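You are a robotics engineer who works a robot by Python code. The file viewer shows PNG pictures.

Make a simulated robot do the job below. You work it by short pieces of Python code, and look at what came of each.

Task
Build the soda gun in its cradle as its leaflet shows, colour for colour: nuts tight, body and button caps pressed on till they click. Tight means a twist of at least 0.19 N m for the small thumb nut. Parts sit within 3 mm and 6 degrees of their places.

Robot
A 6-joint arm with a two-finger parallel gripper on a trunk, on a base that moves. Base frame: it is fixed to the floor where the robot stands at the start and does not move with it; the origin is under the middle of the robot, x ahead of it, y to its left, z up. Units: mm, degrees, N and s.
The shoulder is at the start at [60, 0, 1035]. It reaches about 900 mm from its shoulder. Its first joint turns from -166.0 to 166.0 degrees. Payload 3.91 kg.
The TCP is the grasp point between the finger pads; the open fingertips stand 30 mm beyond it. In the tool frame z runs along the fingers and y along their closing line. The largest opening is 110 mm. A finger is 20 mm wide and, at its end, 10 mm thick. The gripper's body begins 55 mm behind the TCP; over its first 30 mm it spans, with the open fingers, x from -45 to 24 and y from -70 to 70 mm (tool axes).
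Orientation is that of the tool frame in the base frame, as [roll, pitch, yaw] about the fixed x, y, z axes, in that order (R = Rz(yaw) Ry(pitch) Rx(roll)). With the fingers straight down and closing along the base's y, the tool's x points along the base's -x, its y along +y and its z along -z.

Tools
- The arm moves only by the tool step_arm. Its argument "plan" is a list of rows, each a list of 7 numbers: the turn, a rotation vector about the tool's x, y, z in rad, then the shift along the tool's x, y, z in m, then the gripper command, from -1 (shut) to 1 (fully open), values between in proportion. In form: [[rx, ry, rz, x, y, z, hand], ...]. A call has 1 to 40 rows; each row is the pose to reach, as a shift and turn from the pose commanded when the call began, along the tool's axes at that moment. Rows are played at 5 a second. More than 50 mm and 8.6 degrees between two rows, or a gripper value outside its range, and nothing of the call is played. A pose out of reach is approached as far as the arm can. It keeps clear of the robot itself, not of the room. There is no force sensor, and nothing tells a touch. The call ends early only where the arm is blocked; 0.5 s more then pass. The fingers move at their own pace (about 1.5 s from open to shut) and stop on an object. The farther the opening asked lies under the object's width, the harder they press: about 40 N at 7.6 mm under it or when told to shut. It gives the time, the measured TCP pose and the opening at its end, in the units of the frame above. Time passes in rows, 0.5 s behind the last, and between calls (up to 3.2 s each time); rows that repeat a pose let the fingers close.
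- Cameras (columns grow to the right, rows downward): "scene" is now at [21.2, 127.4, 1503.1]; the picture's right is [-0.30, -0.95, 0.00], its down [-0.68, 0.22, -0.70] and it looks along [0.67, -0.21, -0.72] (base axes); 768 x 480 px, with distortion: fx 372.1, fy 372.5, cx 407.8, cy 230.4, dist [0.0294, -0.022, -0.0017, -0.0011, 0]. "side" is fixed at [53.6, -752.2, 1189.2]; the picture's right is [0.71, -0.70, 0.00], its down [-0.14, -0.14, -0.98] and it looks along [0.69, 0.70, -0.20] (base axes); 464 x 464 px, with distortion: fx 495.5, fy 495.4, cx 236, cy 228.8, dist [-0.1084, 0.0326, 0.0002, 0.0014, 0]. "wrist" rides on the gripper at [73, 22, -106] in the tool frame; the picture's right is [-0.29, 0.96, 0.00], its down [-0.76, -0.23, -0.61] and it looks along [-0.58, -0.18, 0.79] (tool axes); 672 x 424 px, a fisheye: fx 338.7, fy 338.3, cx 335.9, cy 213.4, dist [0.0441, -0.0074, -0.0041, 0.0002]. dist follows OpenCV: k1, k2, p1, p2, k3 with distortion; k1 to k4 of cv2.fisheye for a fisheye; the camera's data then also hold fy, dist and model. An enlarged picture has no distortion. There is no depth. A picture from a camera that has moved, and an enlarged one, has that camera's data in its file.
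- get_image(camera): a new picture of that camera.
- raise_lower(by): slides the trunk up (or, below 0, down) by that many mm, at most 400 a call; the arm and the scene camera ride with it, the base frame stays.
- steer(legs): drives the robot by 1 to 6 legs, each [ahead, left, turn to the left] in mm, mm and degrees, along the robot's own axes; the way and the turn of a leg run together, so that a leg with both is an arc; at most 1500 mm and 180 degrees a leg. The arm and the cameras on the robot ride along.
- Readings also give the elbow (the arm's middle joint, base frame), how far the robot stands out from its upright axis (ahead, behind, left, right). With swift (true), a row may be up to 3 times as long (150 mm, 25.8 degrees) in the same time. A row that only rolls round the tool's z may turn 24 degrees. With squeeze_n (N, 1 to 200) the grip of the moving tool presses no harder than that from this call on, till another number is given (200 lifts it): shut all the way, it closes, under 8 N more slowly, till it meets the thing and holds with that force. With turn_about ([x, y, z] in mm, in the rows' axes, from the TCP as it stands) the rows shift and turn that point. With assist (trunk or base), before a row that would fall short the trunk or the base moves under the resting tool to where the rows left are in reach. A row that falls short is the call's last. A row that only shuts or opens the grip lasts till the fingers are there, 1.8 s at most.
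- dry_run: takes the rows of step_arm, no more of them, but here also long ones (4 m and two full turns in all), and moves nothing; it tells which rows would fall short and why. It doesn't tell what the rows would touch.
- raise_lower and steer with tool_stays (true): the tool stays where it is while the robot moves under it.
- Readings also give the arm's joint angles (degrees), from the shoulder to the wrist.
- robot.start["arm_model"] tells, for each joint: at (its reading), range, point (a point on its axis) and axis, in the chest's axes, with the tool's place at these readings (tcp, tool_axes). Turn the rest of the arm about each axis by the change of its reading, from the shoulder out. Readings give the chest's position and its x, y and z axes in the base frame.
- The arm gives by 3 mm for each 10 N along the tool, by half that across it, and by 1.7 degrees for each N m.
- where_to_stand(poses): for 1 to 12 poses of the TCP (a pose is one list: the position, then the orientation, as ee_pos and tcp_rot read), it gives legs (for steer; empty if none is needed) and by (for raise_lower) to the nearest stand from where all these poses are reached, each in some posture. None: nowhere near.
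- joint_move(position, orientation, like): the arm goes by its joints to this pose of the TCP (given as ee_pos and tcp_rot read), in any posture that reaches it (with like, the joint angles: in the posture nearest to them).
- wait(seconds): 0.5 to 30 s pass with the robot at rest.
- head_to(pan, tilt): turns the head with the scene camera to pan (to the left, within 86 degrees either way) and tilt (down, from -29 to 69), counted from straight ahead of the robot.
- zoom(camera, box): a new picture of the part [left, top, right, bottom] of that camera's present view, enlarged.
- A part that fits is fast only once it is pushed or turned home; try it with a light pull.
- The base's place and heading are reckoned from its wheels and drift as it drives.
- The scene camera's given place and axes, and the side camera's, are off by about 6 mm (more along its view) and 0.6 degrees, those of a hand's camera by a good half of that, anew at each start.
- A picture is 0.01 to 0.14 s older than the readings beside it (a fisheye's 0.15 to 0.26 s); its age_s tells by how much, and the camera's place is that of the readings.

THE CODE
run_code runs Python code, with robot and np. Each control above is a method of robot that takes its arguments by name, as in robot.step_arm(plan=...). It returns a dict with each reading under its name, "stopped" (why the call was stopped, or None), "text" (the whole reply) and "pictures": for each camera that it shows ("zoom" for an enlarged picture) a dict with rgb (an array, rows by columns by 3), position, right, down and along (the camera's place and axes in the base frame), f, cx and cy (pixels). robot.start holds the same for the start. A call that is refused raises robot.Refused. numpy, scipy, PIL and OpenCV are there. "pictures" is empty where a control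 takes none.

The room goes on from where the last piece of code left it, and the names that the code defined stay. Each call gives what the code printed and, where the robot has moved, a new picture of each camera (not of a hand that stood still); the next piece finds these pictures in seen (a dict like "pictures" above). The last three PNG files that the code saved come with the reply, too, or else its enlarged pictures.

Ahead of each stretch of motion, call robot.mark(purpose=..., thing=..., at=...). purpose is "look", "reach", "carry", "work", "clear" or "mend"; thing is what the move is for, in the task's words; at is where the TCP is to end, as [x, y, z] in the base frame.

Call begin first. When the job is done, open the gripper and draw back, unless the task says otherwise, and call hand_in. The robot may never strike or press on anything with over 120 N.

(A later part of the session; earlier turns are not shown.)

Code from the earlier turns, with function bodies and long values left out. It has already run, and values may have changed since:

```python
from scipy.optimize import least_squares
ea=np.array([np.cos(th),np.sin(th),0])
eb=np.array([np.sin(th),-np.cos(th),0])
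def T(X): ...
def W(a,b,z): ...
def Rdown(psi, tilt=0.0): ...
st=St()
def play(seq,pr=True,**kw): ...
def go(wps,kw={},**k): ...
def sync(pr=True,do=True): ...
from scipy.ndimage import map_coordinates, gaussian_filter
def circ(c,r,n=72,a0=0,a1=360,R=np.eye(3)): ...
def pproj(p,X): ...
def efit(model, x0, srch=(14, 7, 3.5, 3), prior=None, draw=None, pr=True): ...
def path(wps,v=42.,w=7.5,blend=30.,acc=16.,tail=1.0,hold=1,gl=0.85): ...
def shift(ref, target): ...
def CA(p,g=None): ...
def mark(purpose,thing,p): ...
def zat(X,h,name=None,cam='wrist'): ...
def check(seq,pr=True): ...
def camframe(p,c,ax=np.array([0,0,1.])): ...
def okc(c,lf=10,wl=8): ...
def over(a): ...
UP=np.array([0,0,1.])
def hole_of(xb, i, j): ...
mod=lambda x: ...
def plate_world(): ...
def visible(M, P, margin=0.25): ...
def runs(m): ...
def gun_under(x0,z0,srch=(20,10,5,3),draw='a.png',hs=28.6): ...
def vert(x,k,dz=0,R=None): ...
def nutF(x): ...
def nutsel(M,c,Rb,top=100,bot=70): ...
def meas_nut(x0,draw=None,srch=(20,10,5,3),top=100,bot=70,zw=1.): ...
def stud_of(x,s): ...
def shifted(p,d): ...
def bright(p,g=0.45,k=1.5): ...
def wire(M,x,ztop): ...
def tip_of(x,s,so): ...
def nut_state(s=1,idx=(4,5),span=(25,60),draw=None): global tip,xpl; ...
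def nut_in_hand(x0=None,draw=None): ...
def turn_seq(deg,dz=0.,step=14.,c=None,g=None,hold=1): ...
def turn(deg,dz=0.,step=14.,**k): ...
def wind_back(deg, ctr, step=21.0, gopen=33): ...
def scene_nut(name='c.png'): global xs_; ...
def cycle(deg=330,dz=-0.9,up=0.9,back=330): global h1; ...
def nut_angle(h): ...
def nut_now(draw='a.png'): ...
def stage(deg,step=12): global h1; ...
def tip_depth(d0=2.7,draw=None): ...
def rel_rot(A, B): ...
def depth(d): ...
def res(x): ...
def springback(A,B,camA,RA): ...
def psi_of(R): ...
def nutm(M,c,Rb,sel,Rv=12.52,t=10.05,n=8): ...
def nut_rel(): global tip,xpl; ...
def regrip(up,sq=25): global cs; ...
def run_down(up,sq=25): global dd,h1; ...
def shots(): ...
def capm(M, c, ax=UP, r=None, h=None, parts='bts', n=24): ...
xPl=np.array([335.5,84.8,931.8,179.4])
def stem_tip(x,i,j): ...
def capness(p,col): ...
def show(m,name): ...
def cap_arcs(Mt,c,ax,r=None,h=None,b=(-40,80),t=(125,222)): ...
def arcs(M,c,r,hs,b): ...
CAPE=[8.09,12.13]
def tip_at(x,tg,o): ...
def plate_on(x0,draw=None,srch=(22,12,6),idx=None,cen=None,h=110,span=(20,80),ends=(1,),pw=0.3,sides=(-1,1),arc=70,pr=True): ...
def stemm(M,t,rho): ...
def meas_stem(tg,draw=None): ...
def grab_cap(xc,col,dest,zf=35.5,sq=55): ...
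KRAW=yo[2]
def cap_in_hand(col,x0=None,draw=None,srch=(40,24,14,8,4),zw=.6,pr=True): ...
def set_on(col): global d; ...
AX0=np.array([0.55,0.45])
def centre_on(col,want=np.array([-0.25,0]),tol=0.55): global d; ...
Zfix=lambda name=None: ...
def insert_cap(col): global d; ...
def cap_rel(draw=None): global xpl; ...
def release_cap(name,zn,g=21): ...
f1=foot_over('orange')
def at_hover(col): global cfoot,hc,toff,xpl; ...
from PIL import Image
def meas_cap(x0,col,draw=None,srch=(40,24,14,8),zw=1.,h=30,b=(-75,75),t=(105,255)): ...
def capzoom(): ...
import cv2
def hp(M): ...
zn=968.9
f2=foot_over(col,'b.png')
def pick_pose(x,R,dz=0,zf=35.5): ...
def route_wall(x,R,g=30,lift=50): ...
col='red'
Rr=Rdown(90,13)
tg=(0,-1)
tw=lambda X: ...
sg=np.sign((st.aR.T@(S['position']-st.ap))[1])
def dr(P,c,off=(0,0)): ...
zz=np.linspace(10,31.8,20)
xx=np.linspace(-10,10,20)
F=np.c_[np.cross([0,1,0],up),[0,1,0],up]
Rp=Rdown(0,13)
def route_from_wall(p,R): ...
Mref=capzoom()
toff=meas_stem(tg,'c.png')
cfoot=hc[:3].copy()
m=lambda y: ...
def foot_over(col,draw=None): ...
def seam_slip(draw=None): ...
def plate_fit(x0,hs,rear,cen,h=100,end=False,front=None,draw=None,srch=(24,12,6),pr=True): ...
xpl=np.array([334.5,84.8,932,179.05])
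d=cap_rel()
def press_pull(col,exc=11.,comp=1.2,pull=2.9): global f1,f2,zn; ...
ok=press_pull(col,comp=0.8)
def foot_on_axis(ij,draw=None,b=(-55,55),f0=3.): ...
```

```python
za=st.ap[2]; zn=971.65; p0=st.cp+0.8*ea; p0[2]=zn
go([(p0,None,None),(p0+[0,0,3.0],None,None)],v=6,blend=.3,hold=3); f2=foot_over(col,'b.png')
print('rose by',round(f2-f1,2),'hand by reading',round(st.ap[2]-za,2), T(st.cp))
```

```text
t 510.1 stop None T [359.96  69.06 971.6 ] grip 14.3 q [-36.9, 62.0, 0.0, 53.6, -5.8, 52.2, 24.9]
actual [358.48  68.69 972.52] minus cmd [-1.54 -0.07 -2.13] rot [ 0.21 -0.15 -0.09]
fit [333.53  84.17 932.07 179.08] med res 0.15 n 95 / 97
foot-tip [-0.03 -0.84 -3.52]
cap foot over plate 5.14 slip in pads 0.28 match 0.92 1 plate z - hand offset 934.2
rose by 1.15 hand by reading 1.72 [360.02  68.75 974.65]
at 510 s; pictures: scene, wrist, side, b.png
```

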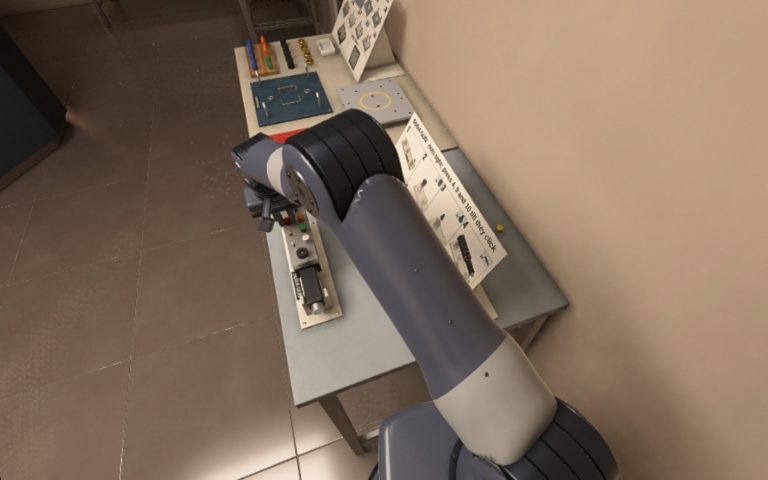

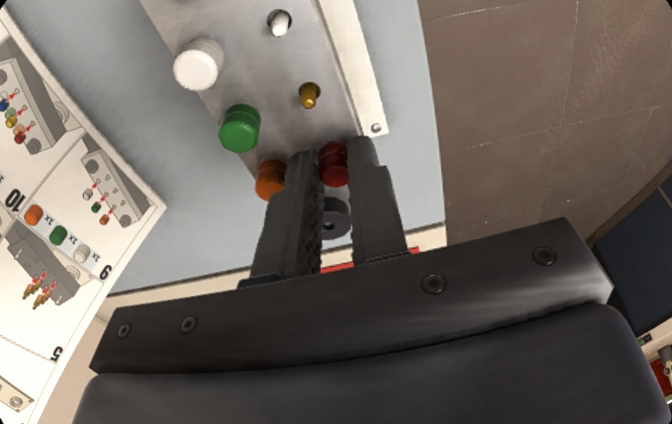

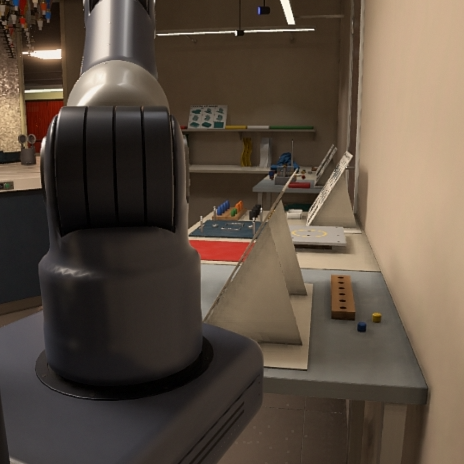

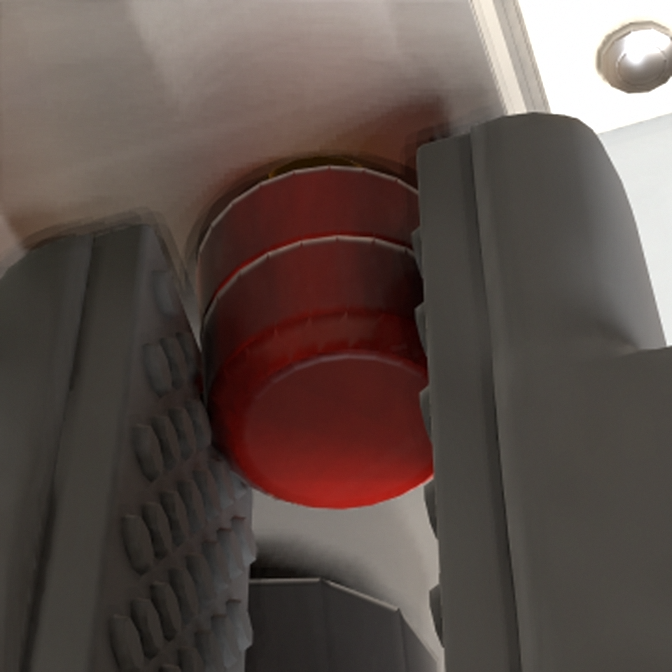

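```python
release_cap('red cap',zn,g=20)
col='yellow'; mark('reach','yellow cap',pick_pose((248.3,572.3),Rr))
seq=route_wall((248.3,572.3),Rr); c=check(seq); assert okc(c)
play(seq); sync(do=False)
xc=meas_cap([248.4,574,838.5],col,'a.png',zw=1); print(xc)
```

```text
rows 30 leaf (26, 'hand', 21) wall 19 max joint step 5.4 ik err 0.0 min|q5| 44.0 min q3 53.0 end [ 10.  62.   0.  70. -17.  44.  77.]
t 517.7 stop None T [250.14 565.92 900.6 ] grip 29.1 q [9.7, 62.1, 0.0, 69.3, -17.0, 44.2, 76.8]
actual [250.63 566.39 901.82] minus cmd [ 2.33  0.73 -1.43] rot [-0.08  0.15  0.21]
fit [249.11 572.07 840.46] med res 0.35 n 53 / 53
[249.11 572.07 840.46]
at 518 s; pictures: scene, wrist, side, a.png
```

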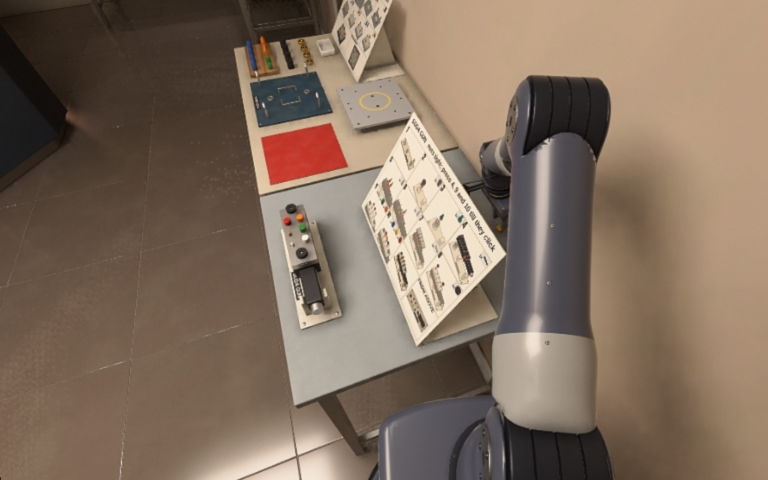

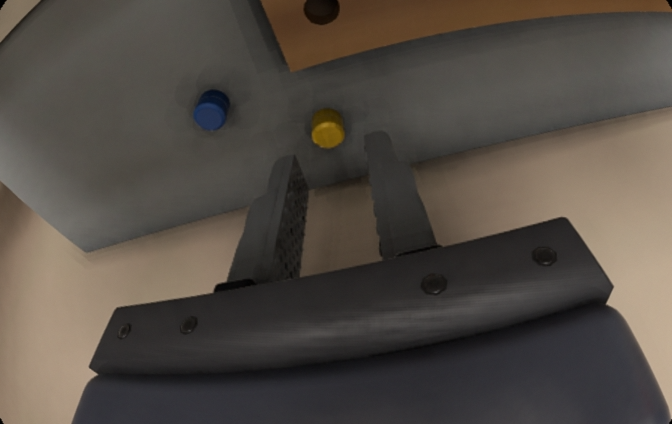

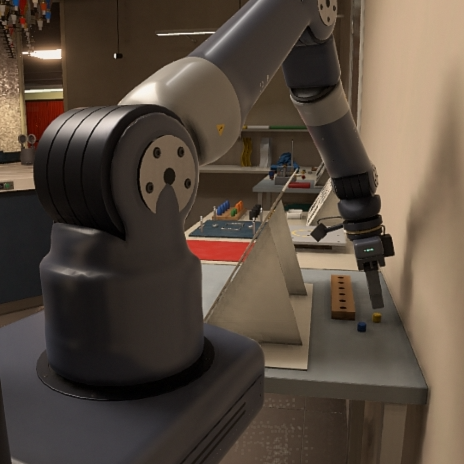

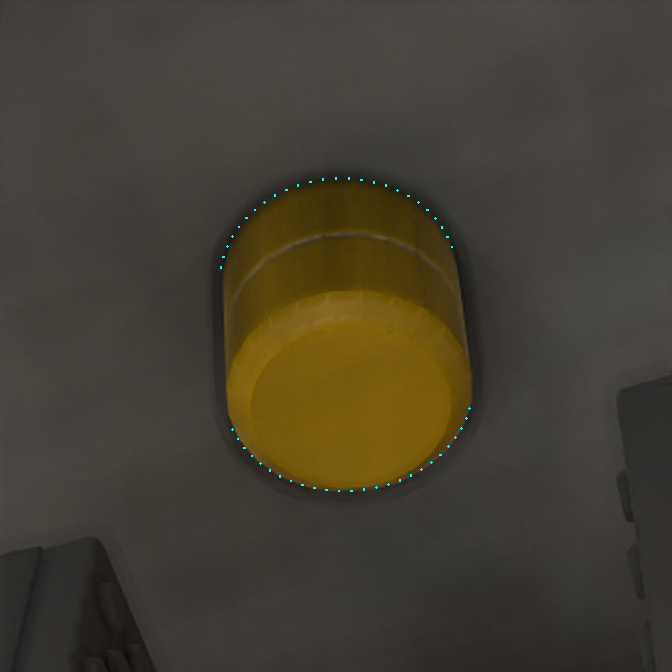

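```python
meas_cap_free=meas_cap
def meas_cap(x0,col,draw=None,srch=(40,24,14,8),zw=1.,h=30,b=(-75,75),t=(105,255)):
    M=capness(CA(zat(W(x0[0],x0[1],x0[2]+6),h)),col)
    m=lambda x:cap_arcs(M,W(x[0],x[1],x0[2]),UP,7.95*x[2],12.0*x[2],b,t)
    y=efit(lambda y:m([y[0],y[1],1])[1:],x0[:2],srch=srch,pr=False)
    x=efit(m,np.r_[y,1],srch=(12,6,4,3))
    if draw: show(m(x),draw)
    return np.r_[x[:2],x0[2]]
xb=meas_cap([198,544,838.9],'blue'); xb_cmd=xb-(T(st.ap)-T(st.cp)); print(xb,xb_cmd)
xc=meas_cap([249,573,838.9],col,'a.png'); print(xc)
tg=(1,-1); dest=stem_tip(xPl,*tg)+[0,0,30]
ok=grab_cap(xc,col,dest,zf=35.6); print(ok)
if ok:
    sync(do=False); print(st.capc, st.capz); hc=np.r_[st.capc,0,0]
    Mr=capzoom(); m=lambda y:cap_arcs(Mr,np.r_[y,st.capc[2]],st.capz,CAPE[0]*KRAW,CAPE[1]*KRAW,b=(-45,55))[:1]; y=efit(m,hc[:2],srch=(10,6,4,3)); show(m(y),'a.png')
```

```text
fit [200.03 542.92   0.99] med res 0.53 n 52 / 52
[200.03 542.92 838.9 ] [197.7  542.19 840.33]
fit [248.86 573.13   1.01] med res 0.41 n 52 / 52
[248.86 573.13 838.9 ]
t 519.0 stop None T [247.41 566.73 873.  ] grip 23.5 q [9.9, 65.4, 0.0, 68.7, -17.9, 41.6, 77.8]
actual [248.68 567.38 872.2 ] minus cmd [ 2.26  1.68 -2.96] rot [0.02 0.04 0.32]
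fit [247.69 572.69   1.01] med res 0.9 n 52 / 52
off in tool [ 0.96 -1.05 -1.81]
t 519.7 stop None T [246.88 567.7  871.7 ] grip 14.8 q [9.9, 65.3, 0.0, 68.9, -17.9, 41.5, 77.8]
True
actual [246.89 568.42 872.19] minus cmd [ 1.42  2.72 -2.97] rot [ 0.   -0.11  0.3 ]
[ 2.31 -0.   33.64] [-0.22  0.   -0.97]
fit [1.69 0.11] med res 0.81 n 26 / 26
at 520 s; pictures: scene, wrist, side, b.png, a.png
```

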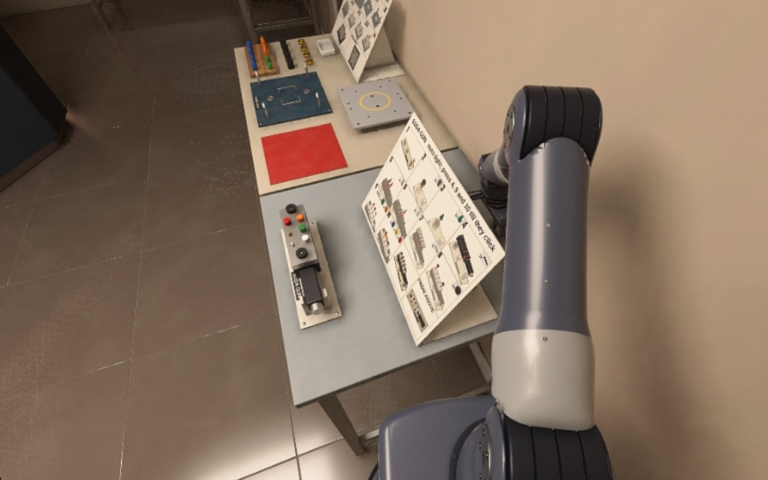

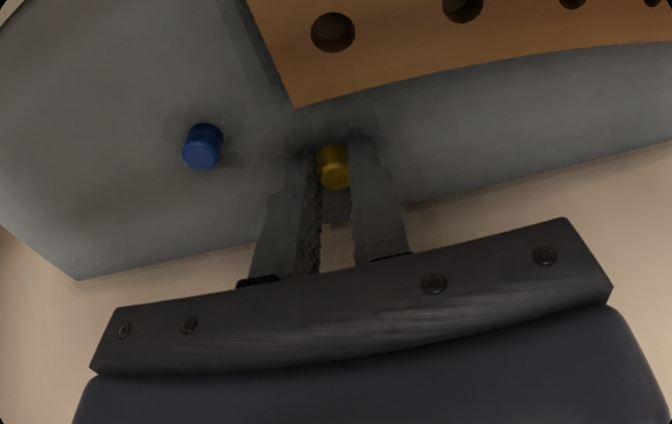

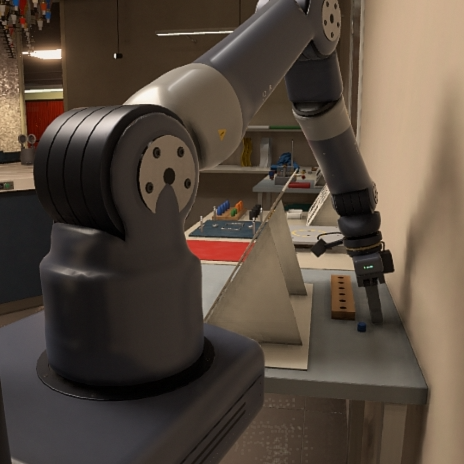

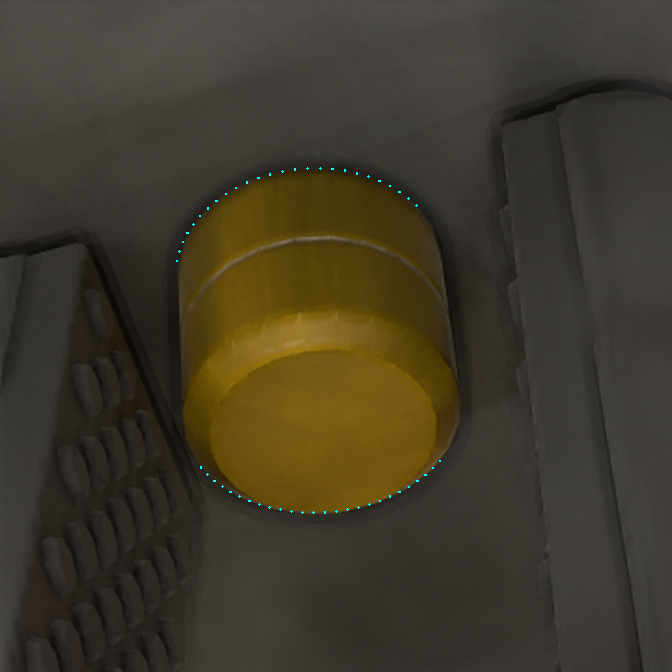

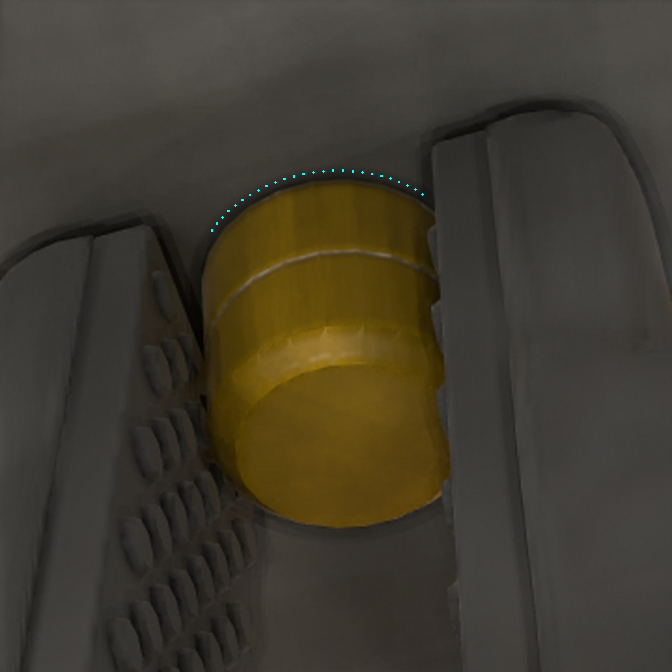

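```python
def seam_pts(M,c,up,hs=5.0,b=(-60,60)):
    F,_=camframe(M,c,up); P=circ(c+up*hs,8.0,41,*b,F); U=pproj(M,P); g=gaussian_filter(M['rgb'].astype(float).min(2),1.0); g=g-gaussian_filter(g,4); out=[]
    from scipy.ndimage import map_coordinates
    for u in U:
        ys=np.arange(-25,25.1,.25)+u[1]; v=map_coordinates(g,[ys,ys*0+u[0]],order=1); out.append((u[0],ys[v.argmax()],v.max()))
    return np.array(out)
def seam_fit(M,c,up,z,hs=5.0,b=(-50,50)):
    E=seam_pts(M,c,up,hs,b); E=E[E[:,2]>0.35*np.median(E[:,2])]
    def f(y):
        cc=np.r_[y,z]; F,_=camframe(M,cc,up); U=pproj(M,circ(cc+up*hs,7.97,200,-85,85,F)); U=U[np.argsort(U[:,0])]
        return np.interp(E[:,0],U[:,0],U[:,1])-E[:,1]
    s=least_squares(f,c[:2],loss='cauchy',f_scale=1.); return s.x,np.median(np.abs(s.fun))
print('red ',[ (z,seam_fit(Mref,np.array([.5,0,36.4]),np.array([-.225,0,-.974]),z)) for z in (35.4,36.4,37.4)])
for z in (32.6,33.6,34.6,35.6): print('yellow',z,seam_fit(Mr,np.array([1.,0,33.6]),st.capz,z))
S=CA(zat(st.ap+st.aR@np.array([0,0,22.]),25,cam='side'))
im=np.clip((S['rgb']/255.)**0.6*330,0,255).astype(np.uint8); im=cv2.resize(im,None,fx=2,fy=2,interpolation=cv2.INTER_CUBIC)
dr(np.c_[0*zz+10,0*zz+sg*17.4,zz],(0,255,0)); dr(np.c_[0*zz-10,0*zz+sg*17.4,zz],(0,255,0)); dr(np.c_[xx,0*xx+sg*17.4,0*xx+31.8],(0,255,0))
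dr(circ(np.array([1.,-.1,33.6]),8,40,R=F),(0,255,255)); Image.fromarray(im).save('a.png')
```

```text
red  [(35.4, (array([0.28, 0.09]), np.float64(0.4441099500877357))), (36.4, (array([-0.21, -0.07]), np.float64(0.44430433775715983))), (37.4, (array([-0.7 , -0.23]), np.float64(0.42028250246394805)))]
yellow 32.6 (array([0.72, 0.04]), np.float64(0.474374346553077))
yellow 33.6 (array([ 0.22, -0.12]), np.float64(0.4479666392981585))
yellow 34.6 (array([-0.28, -0.29]), np.float64(0.3878851298579207))
yellow 35.6 (array([-0.77, -0.45]), np.float64(0.38736486287615435))
at 520 s; pictures: a.png
```

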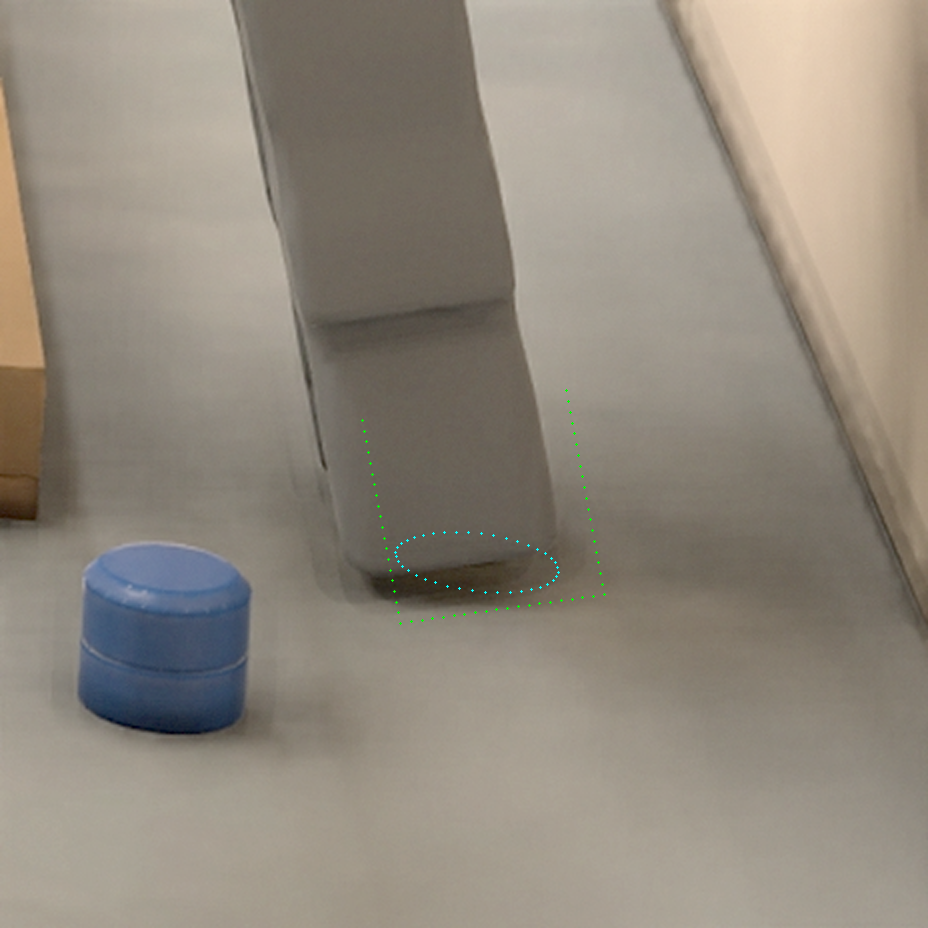

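```python
hc=np.array([0.73,-0.18,34.0,0,0]); st.capc=hc[:3].copy(); cfoot=hc[:3].copy()
ph=stem_tip(xPl,*tg)+[0,0,21]+0.5*ea-Rp@st.capc; print(T(ph))
seq=route_from_wall(ph,Rp); c=check(seq); assert okc(c)
play(seq); sync(do=False)
Mref=capzoom(); print(seam_fit(Mref,hc[:3],st.capz,34.0))
m=lambda y:cap_arcs(Mref,np.r_[y,34.0],st.capz,CAPE[0]*KRAW,CAPE[1]*KRAW,b=(-55,55))[:1]; y=efit(m,hc[:2],srch=(10,6,4,3)); show(m(y),'a.png')
xpl=plate_fit(xPl,hs=[(1,-1),(2,-1)],rear=[(2,17),(37,70)],cen=32,h=108,draw='b.png')
toff=meas_stem(tg,'c.png'); print('foot-tip',T(st.ap+st.aR@cfoot)-T(tip_at(xpl,tg,toff)))
```

```text
[328.91  69.62 994.39]
rows 31 leaf (26, 'hand', 3) wall 19 max joint step 5.4 ik err 0.0 min|q5| 42.0 min q3 60.0 end [-38.  56.   0.  61.  -7.  51.  27.]
t 526.7 stop None T [328.    70.65 993.9 ] grip 14.8 q [-38.0, 56.1, 0.0, 61.7, -6.4, 50.5, 26.5]
actual [328.17  70.04 993.02] minus cmd [-0.74  0.42 -1.37] rot [ 0.03 -0.19  0.03]
(array([-0.02, -0.15]), np.float64(0.4881757445673429))
fit [0.76 0.08] med res 0.93 n 24 / 26
fit [334.58  85.45 931.7  179.03] med res 0.09 n 111 / 111
fit [0.73 0.72] med res 0.35 n 32 / 32
foot-tip [-0.07 -0.97 19.63]
at 527 s; pictures: scene, wrist, side, a.png, b.png, c.png
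```

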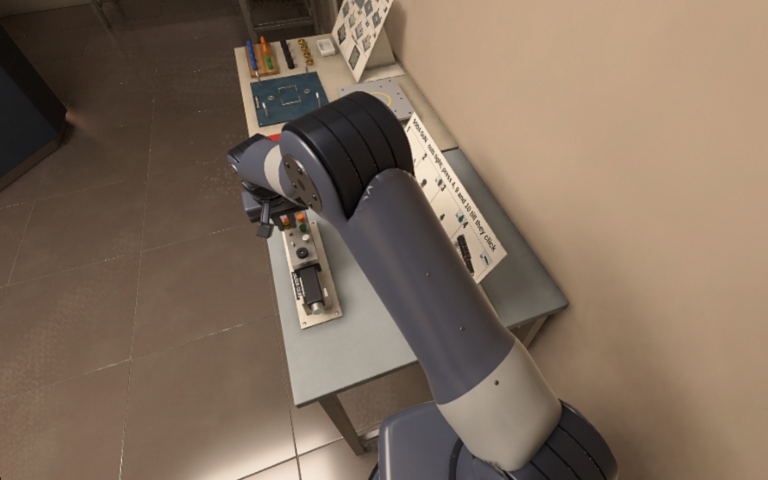

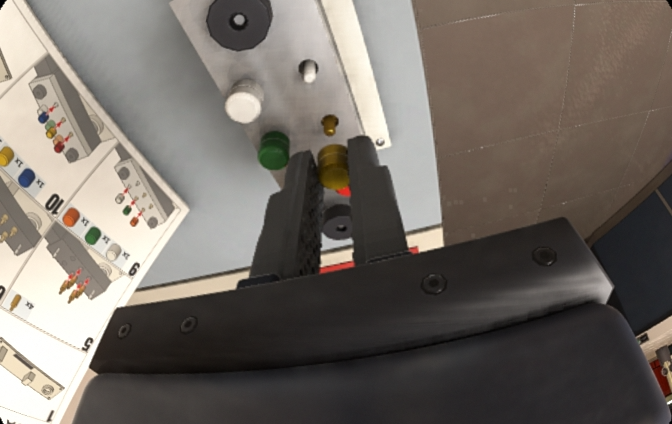

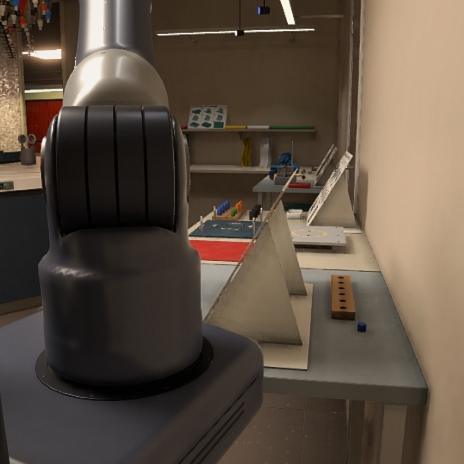

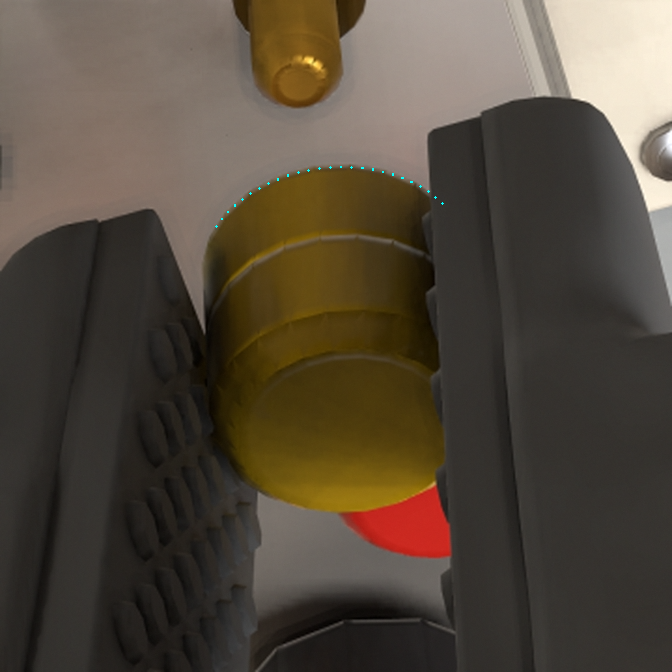

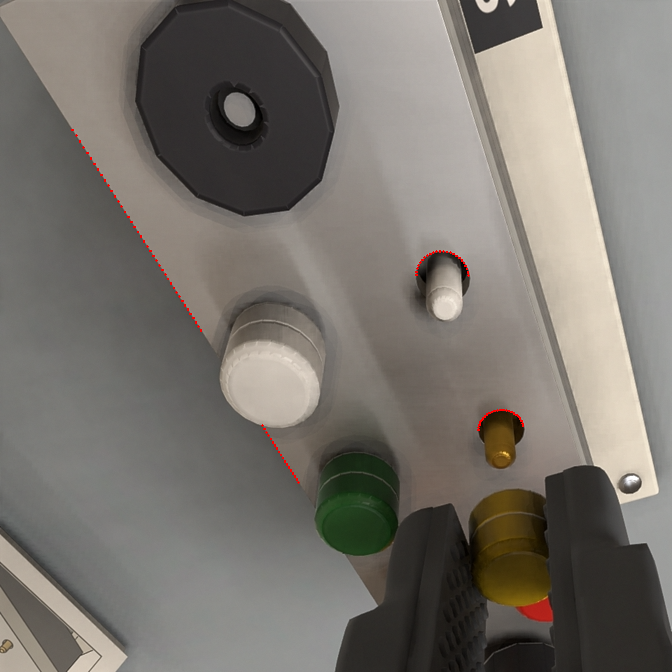

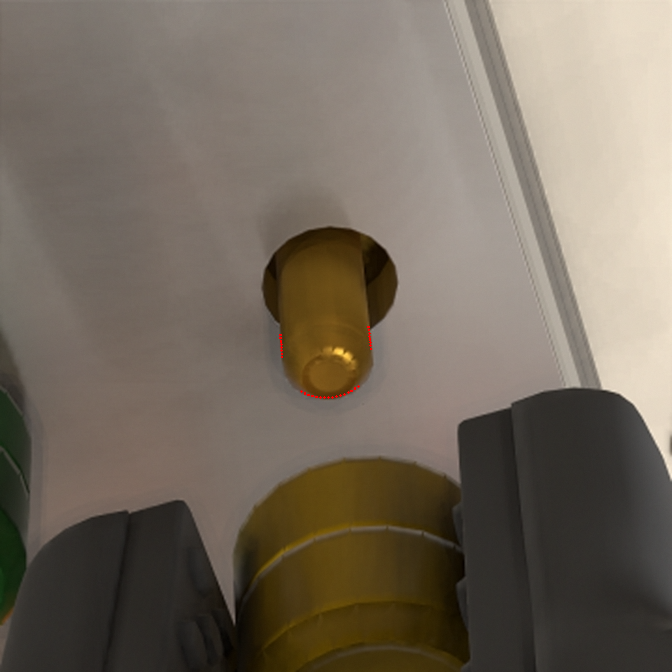

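```python
PF=dict(hs=[(2,-1)],rear=[(4,16),(38,72)],cen=38,h=108)
print(plate_fit(xpl,**PF,pr=False)-xpl)
def set_on(col,pre=0.8):
    global d
    go([(shift(cfoot,tip_at(xpl,tg,toff)+[0,0,2.8])-pre*eb,None,None)],v=10,hold=2); d=cap_rel()
    if np.hypot(d[0],d[1])>3.5 or abs(d[2]-2.6)>2.2 or abs(xpl[3]-179.05)>.5: print('odd'); return False
    if np.hypot(d[0],d[1])>1.4:
        go([(st.cp-d[0]*.8*ea-d[1]*.8*eb-[0,0,d[2]-1.8],None,None)],v=3,hold=2); d=cap_rel()
        if np.hypot(d[0],d[1])>1.3: print('still off'); return False
    p0=st.cp-d[0]*.7*ea-d[1]*.7*eb-[0,0,max(d[2]-1.2,0.2)]; p1=p0.copy(); p1[2]=st.cp[2]-d[2]-3.8
    go([(p0,None,None),(p1,None,None)],v=3,blend=.3,hold=1)
    f=foot_over(col,'b.png'); d=cap_rel('c.png')
    if f>6.3: print('NOT ON'); return False
    return True
ok=set_on(col); print(ok,T(st.cp),d[:2]+toff[:2]-AX0)
```

```text
[ 0.02  0.01 -0.12 -0.02]
t 528.0 stop None T [328.64  70.95 976.6 ] grip 14.8 q [-37.9, 57.6, 0.0, 62.1, -6.6, 48.6, 26.7]
actual [327.94  72.   977.1 ] minus cmd [-1.03  2.21 -0.47] rot [-0.07 -0.29 -0.06]
fit [334.69  85.58 932.74 179.04] med res 0.07 n 84 / 84
foot-tip [-0.46  0.93  2.64]
t 528.9 stop None T [330.47  70.74 971.5 ] grip 14.8 q [-38.0, 58.3, 0.0, 61.8, -6.6, 48.2, 26.8]
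actual [328.77  70.05 970.84] minus cmd [-0.52  0.91 -0.28] rot [ 0.02 -0.18  0.04]
fit [334.6   84.68 931.34 179.03] med res 0.08 n 84 / 84
foot-tip [ 0.53 -0.19 -2.19]
cap foot over plate 6.2 slip in pads 0.01 match 0.86 1 plate z - hand offset 931.6
actual [328.77  70.05 970.84] minus cmd [-0.52  0.91 -0.28] rot [ 0.02 -0.18  0.04]
fit [334.6   84.68 931.35 179.04] med res 0.06 n 84 / 84
foot-tip [ 0.53 -0.19 -2.2 ]
True [329.3   69.14 971.12] [0.71 0.08]
at 529 s; pictures: scene, wrist, side, b.png, c.png
```

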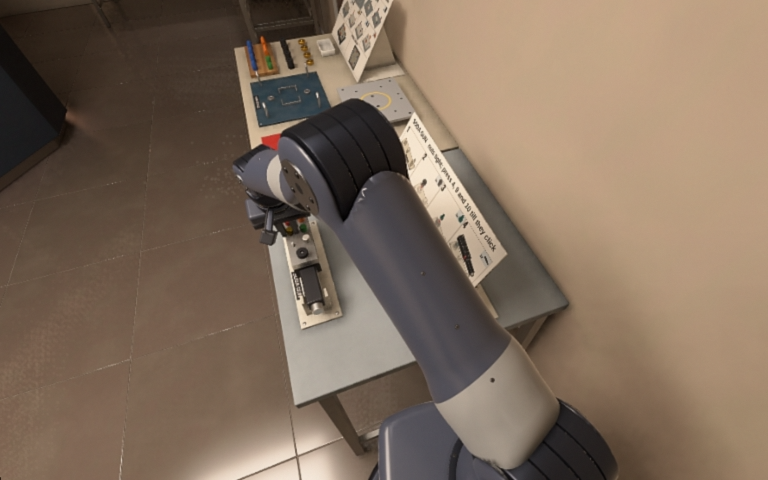

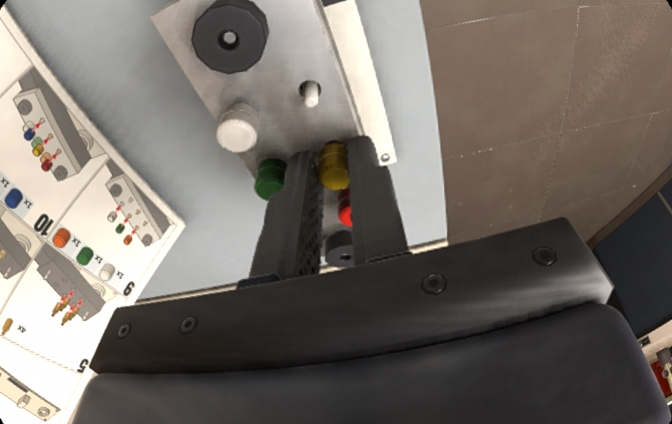

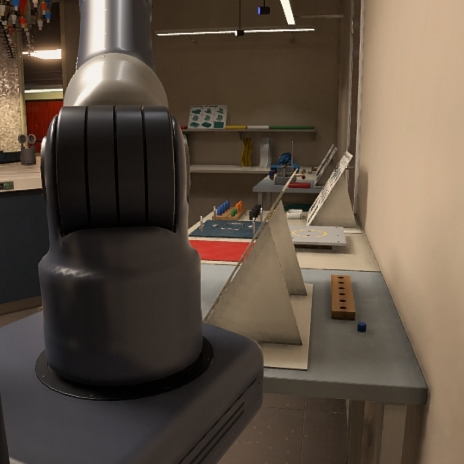

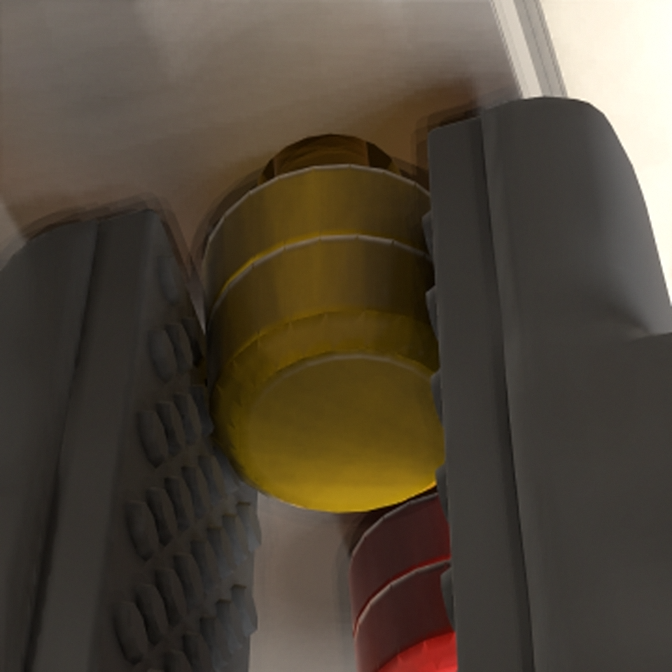

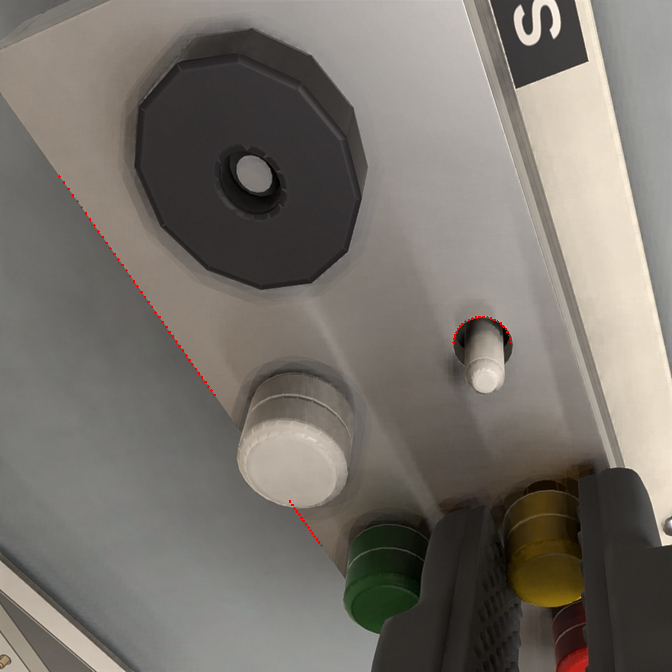

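```python
def press(col,z0,e,exc=11.5,comp=0.8):
    global f1,d1,pz0
    pc=st.cp-e[0]*ea-e[1]*eb-[0,0,0.4]; pz0=pc.copy(); pz0[2]=z0-5.0; p=pz0-comp*ea-[0,0,exc]; mark('work',col+' cap',pz0)
    go([(pc,None,None),(pz0,None,None),(p,None,None)],v=3,blend=.3,hold=1); f1=foot_over(col,'a.png'); d1=T(st.ap+st.aR@cfoot)-T(tip_at(xpl,tg,toff))
    foot_on_axis(tg,f0=4)
press(col,974.2,[0.75,0.0]); foot_on_axis((2,1)); foot_on_axis((1,1))
```

```text
t 530.4 stop None T [328.38  71.51 968.8 ] grip 14.8 q [-38.1, 58.4, 0.0, 62.3, -6.9, 46.8, 27.2]
actual [329.03  70.55 968.46] minus cmd [ 1.28  1.41 10.76] rot [ 0.2   0.54 -0.01]
fit [335.64  85.13 931.61 179.11] med res 0.07 n 83 / 84
foot-tip [ 0.14 -0.23 -4.75]
cap foot over plate 3.78 slip in pads 0.16 match 0.87 0 plate z - hand offset 920.8
(1, -1) foot arc [-0.13  3.64] top arc [-0.26  3.69] view angle 40.7
(2, 1) foot arc [0.13 3.49] top arc [0.1  3.47] view angle 35.8
(1, 1) foot arc [-0.22  3.11] top arc [-1.08  3.79] view angle 43.5
at 530 s; pictures: scene, wrist, side, a.png
```

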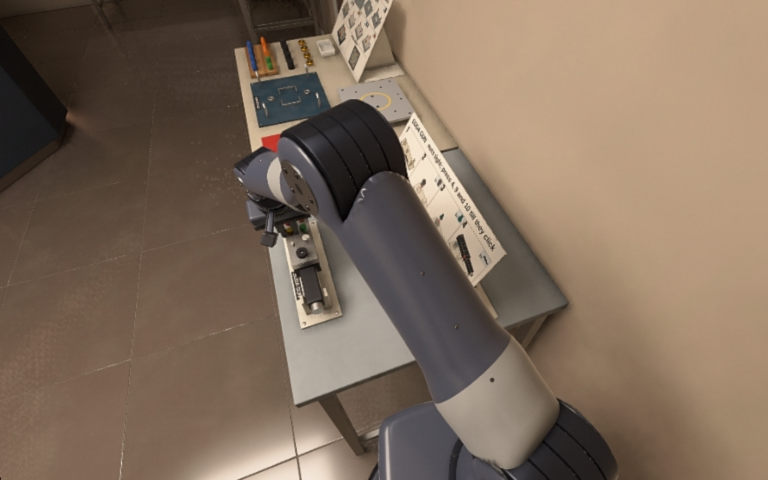

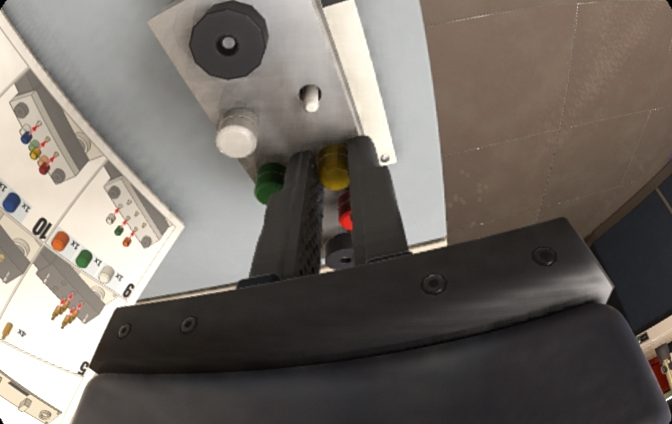

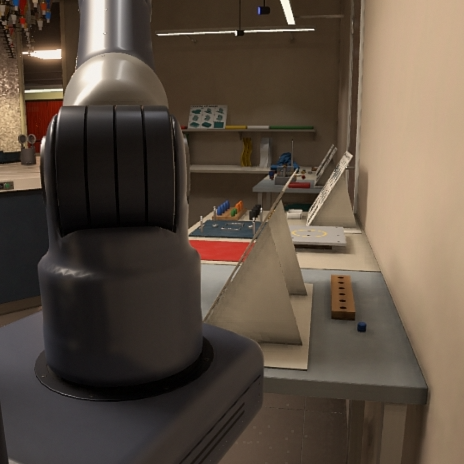

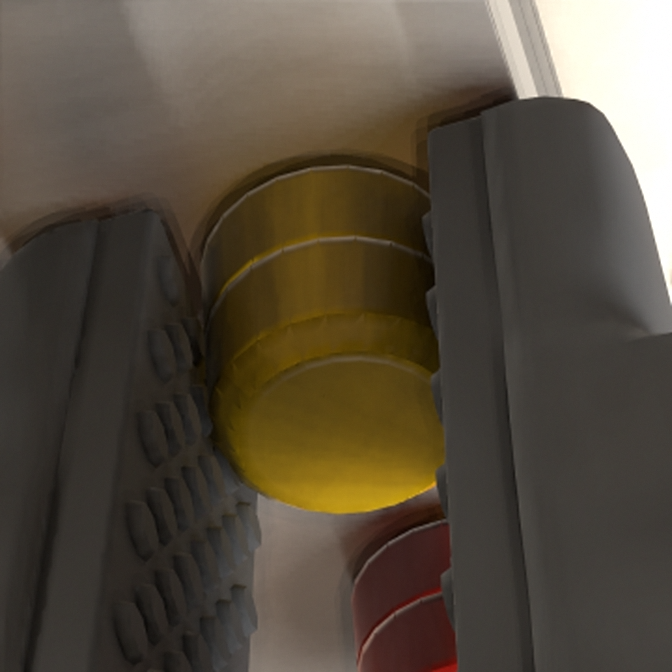

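```python
za=st.ap[2]; zn=968.9; p0=pz0.copy(); p0[2]=zn
go([(p0,None,None),(p0+[0,0,2.85],None,None)],v=6,blend=.3,hold=3); f2=foot_over(col,'b.png')
print('rose by',round(f2-f1,2),'hand by reading',round(st.ap[2]-za,2), T(st.cp))
```

```text
t 531.9 stop None T [328.47  71.2  970.1 ] grip 14.8 q [-38.0, 58.2, 0.0, 62.1, -6.6, 47.8, 26.9]
actual [328.6   69.62 970.17] minus cmd [ 0.06  0.48 -1.58] rot [ 0.09 -0.03  0.07]
fit [335.18  84.05 932.02 179.05] med res 0.05 n 84 / 84
foot-tip [-0.14 -0.03 -3.53]
cap foot over plate 5.04 slip in pads 0.18 match 0.89 0 plate z - hand offset 933.6
rose by 1.25 hand by reading 1.71 [328.55  69.14 971.75]
at 532 s; pictures: scene, wrist, side, b.png
```

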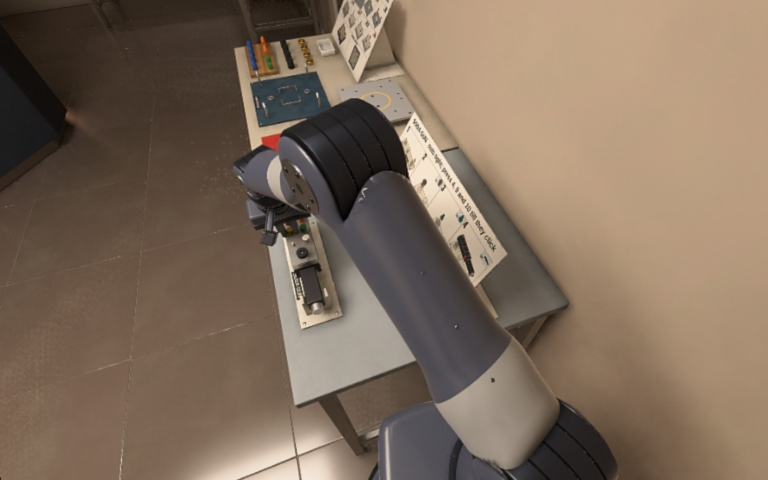

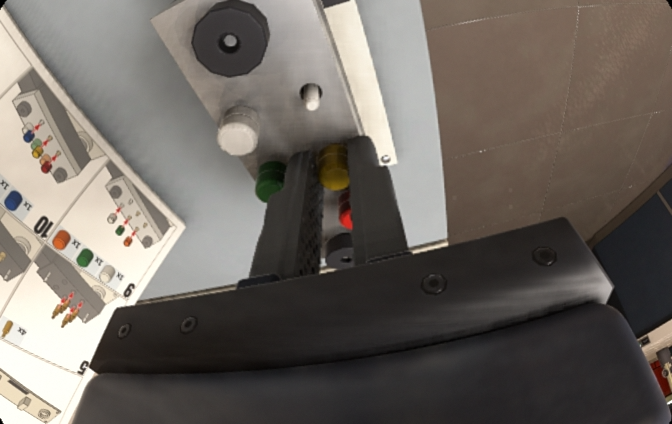

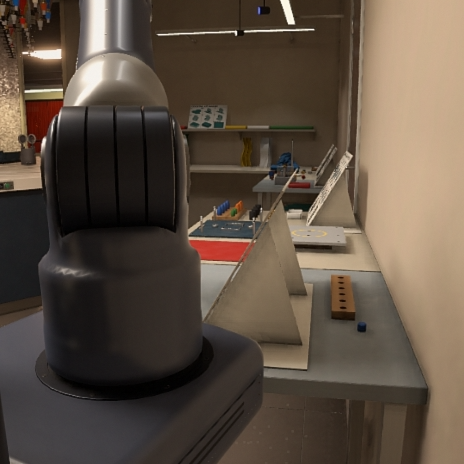

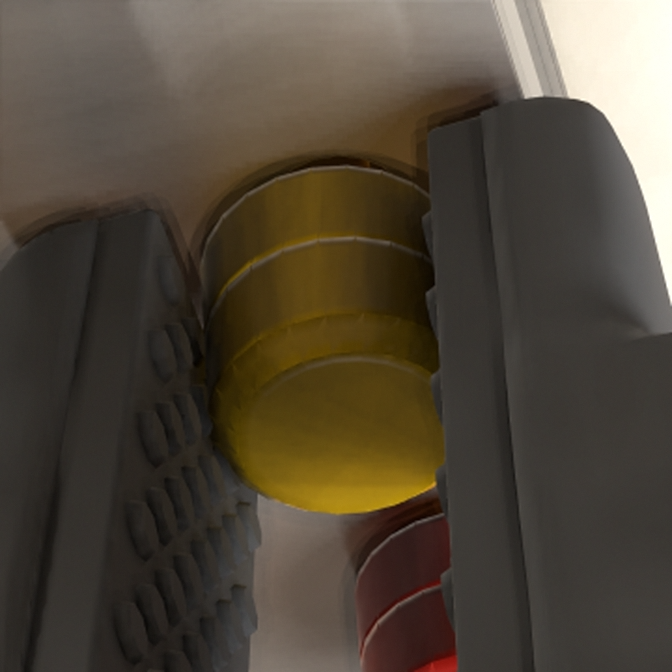

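```python
go([(st.cp+[0,0,0.75],None,None)],v=3,hold=2); f3=foot_over(col,'b.png'); print(f3-f2)
```

```text
t 532.6 stop None T [328.52  71.12 970.1 ] grip 14.8 q [-38.0, 58.2, 0.0, 62.1, -6.6, 47.9, 26.9]
actual [328.58  69.6  970.2 ] minus cmd [ 0.04  0.46 -2.3 ] rot [ 0.05 -0.08  0.07]
fit [335.13  84.11 932.04 179.07] med res 0.07 n 84 / 84
foot-tip [-0.14 -0.09 -3.52]
cap foot over plate 5.04 slip in pads 0.18 match 0.89 0 plate z - hand offset 934.3
0.003236454705773717
at 533 s; pictures: scene, wrist, side, b.png
```

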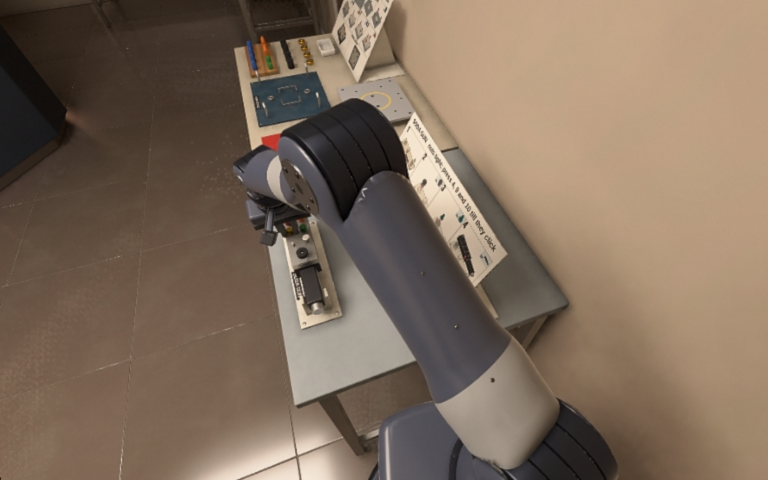

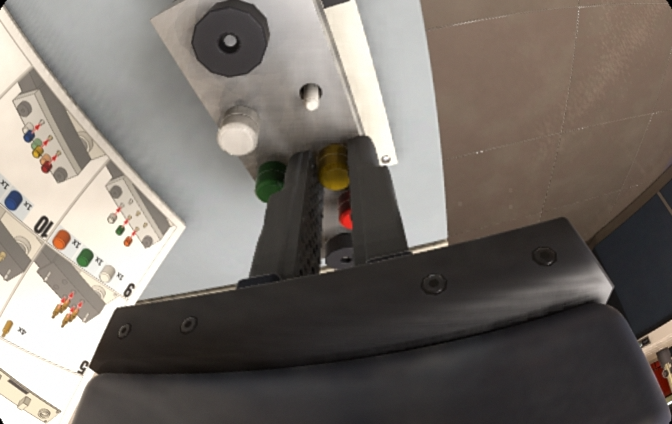

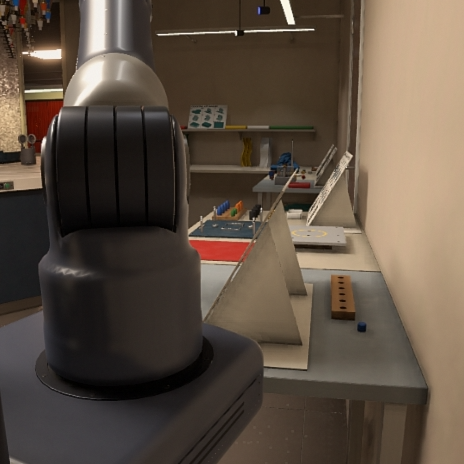

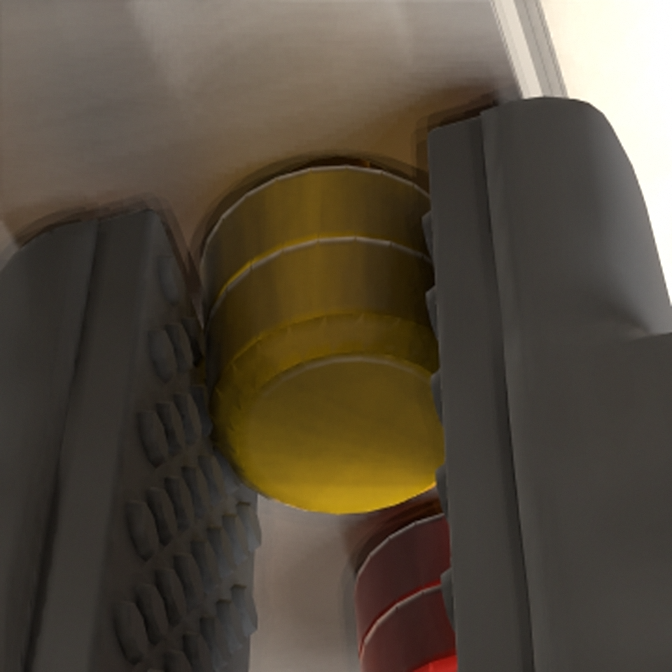

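```python
def route_blue(x,psi,tl,g=30,lift=50,db=12):
    R=Rdown(psi,tl); p=pick_pose(x,R,30); t=T(p); cur=T(st.cp)
    return path([(st.cp+[0,0,lift],None,None),(W(over(cur[0])-10,200,1140),Rdown(psi/6,8),g),(W(t[0]+25,400,1225),Rdown(psi*2/3,8),None),(W(t[0]+3,t[1]+db-12,1190),Rdown(psi,tl+2),None),(W(t[0],t[1]+db,1060),R,None),(W(t[0],t[1],945),R,None),(p,R,g)],hold=2)
g0=st.g; st.g=20
for psi,tl,db in ((90,3,10),(90,6,12),(70,4,5),(90,3,0)):
    seq=route_blue((198,541),psi,tl,db=db); print(psi,tl,db); check(seq+[(pick_pose((198,541),Rdown(psi,tl)),Rdown(psi,tl),23)])
st.g=g0
```

```text
90 3 10
rows 30 leaf (19, 'hand', 21) wall 26 max joint step 5.6 ik err 0.0 min|q5| 39.0 min q3 61.0 end [13. 61.  0. 79. -4. 39. 65.]
90 6 12
rows 30 leaf (13, 'hand', 21) wall 29 max joint step 5.7 ik err 0.0 min|q5| 37.0 min q3 61.0 end [12. 60.  0. 80. -9. 37. 70.]
70 4 5
rows 29 leaf (8, 'hand', 20) wall 11 max joint step 5.5 ik err 0.0 min|q5| 37.0 min q3 61.0 end [13. 60.  0. 80. -4. 37. 45.]
90 3 0
rows 30 leaf (17, 'hand', 21) wall 34 max joint step 5.7 ik err 0.0 min|q5| 39.0 min q3 61.0 end [13. 61.  0. 79. -4. 39. 65.]
at 533 s; pictures: none, as the robot has not moved
```

```python
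def route_blue(x,psi,tl,g=30,lift=50,db=12):
    R=Rdown(psi,tl); p=pick_pose(x,R,30); t=T(p); cur=T(st.cp)
    return path([(st.cp+[0,0,lift],None,None),(W(over(cur[0])-10,200,1140),Rdown(psi/6,8),g),(W(t[0]+25,400,1225),Rdown(psi*2/3,6),None),(W(t[0]+3,t[1]+db-4,1190),R,None),(W(t[0],t[1]+db,1040),R,None),(W(t[0],t[1],945),R,None),(p,R,g)],hold=2)
release_cap('yellow cap',969.4,g=20)
col='blue'; Rb_=Rdown(90,3); mark('reach','blue cap',pick_pose((198,541),Rb_))
seq=route_blue((198,541),90,3,db=10); c=check(seq); assert okc(c)
play(seq); sync(do=False)
xc=meas_cap([199,543,838.7],col,'a.png'); print(xc); print(meas_cap_free([199,543,838.7],col,zw=.01))
```

```text
rows 29 leaf (20, 'hand', 21) wall 25 max joint step 6.1 ik err 0.0 min|q5| 42.0 min q3 61.0 end [13. 57.  0. 79. -4. 42. 65.]
t 540.0 stop None T [196.92 541.8  901.3 ] grip 30.4 q [13.3, 57.3, 0.0, 79.2, -3.8, 42.3, 64.4]
actual [198.24 540.44 901.72] minus cmd [ 0.24  0.99 -2.24] rot [ 0.14 -0.15 -0.03]
fit [198.86 541.03   1.  ] med res 0.48 n 52 / 52
[198.86 541.03 838.7 ]
fit [198.77 541.38 837.97] med res 0.32 n 53 / 53
[198.77 541.38 837.97]
at 540 s; pictures: scene, wrist, side, a.png
```

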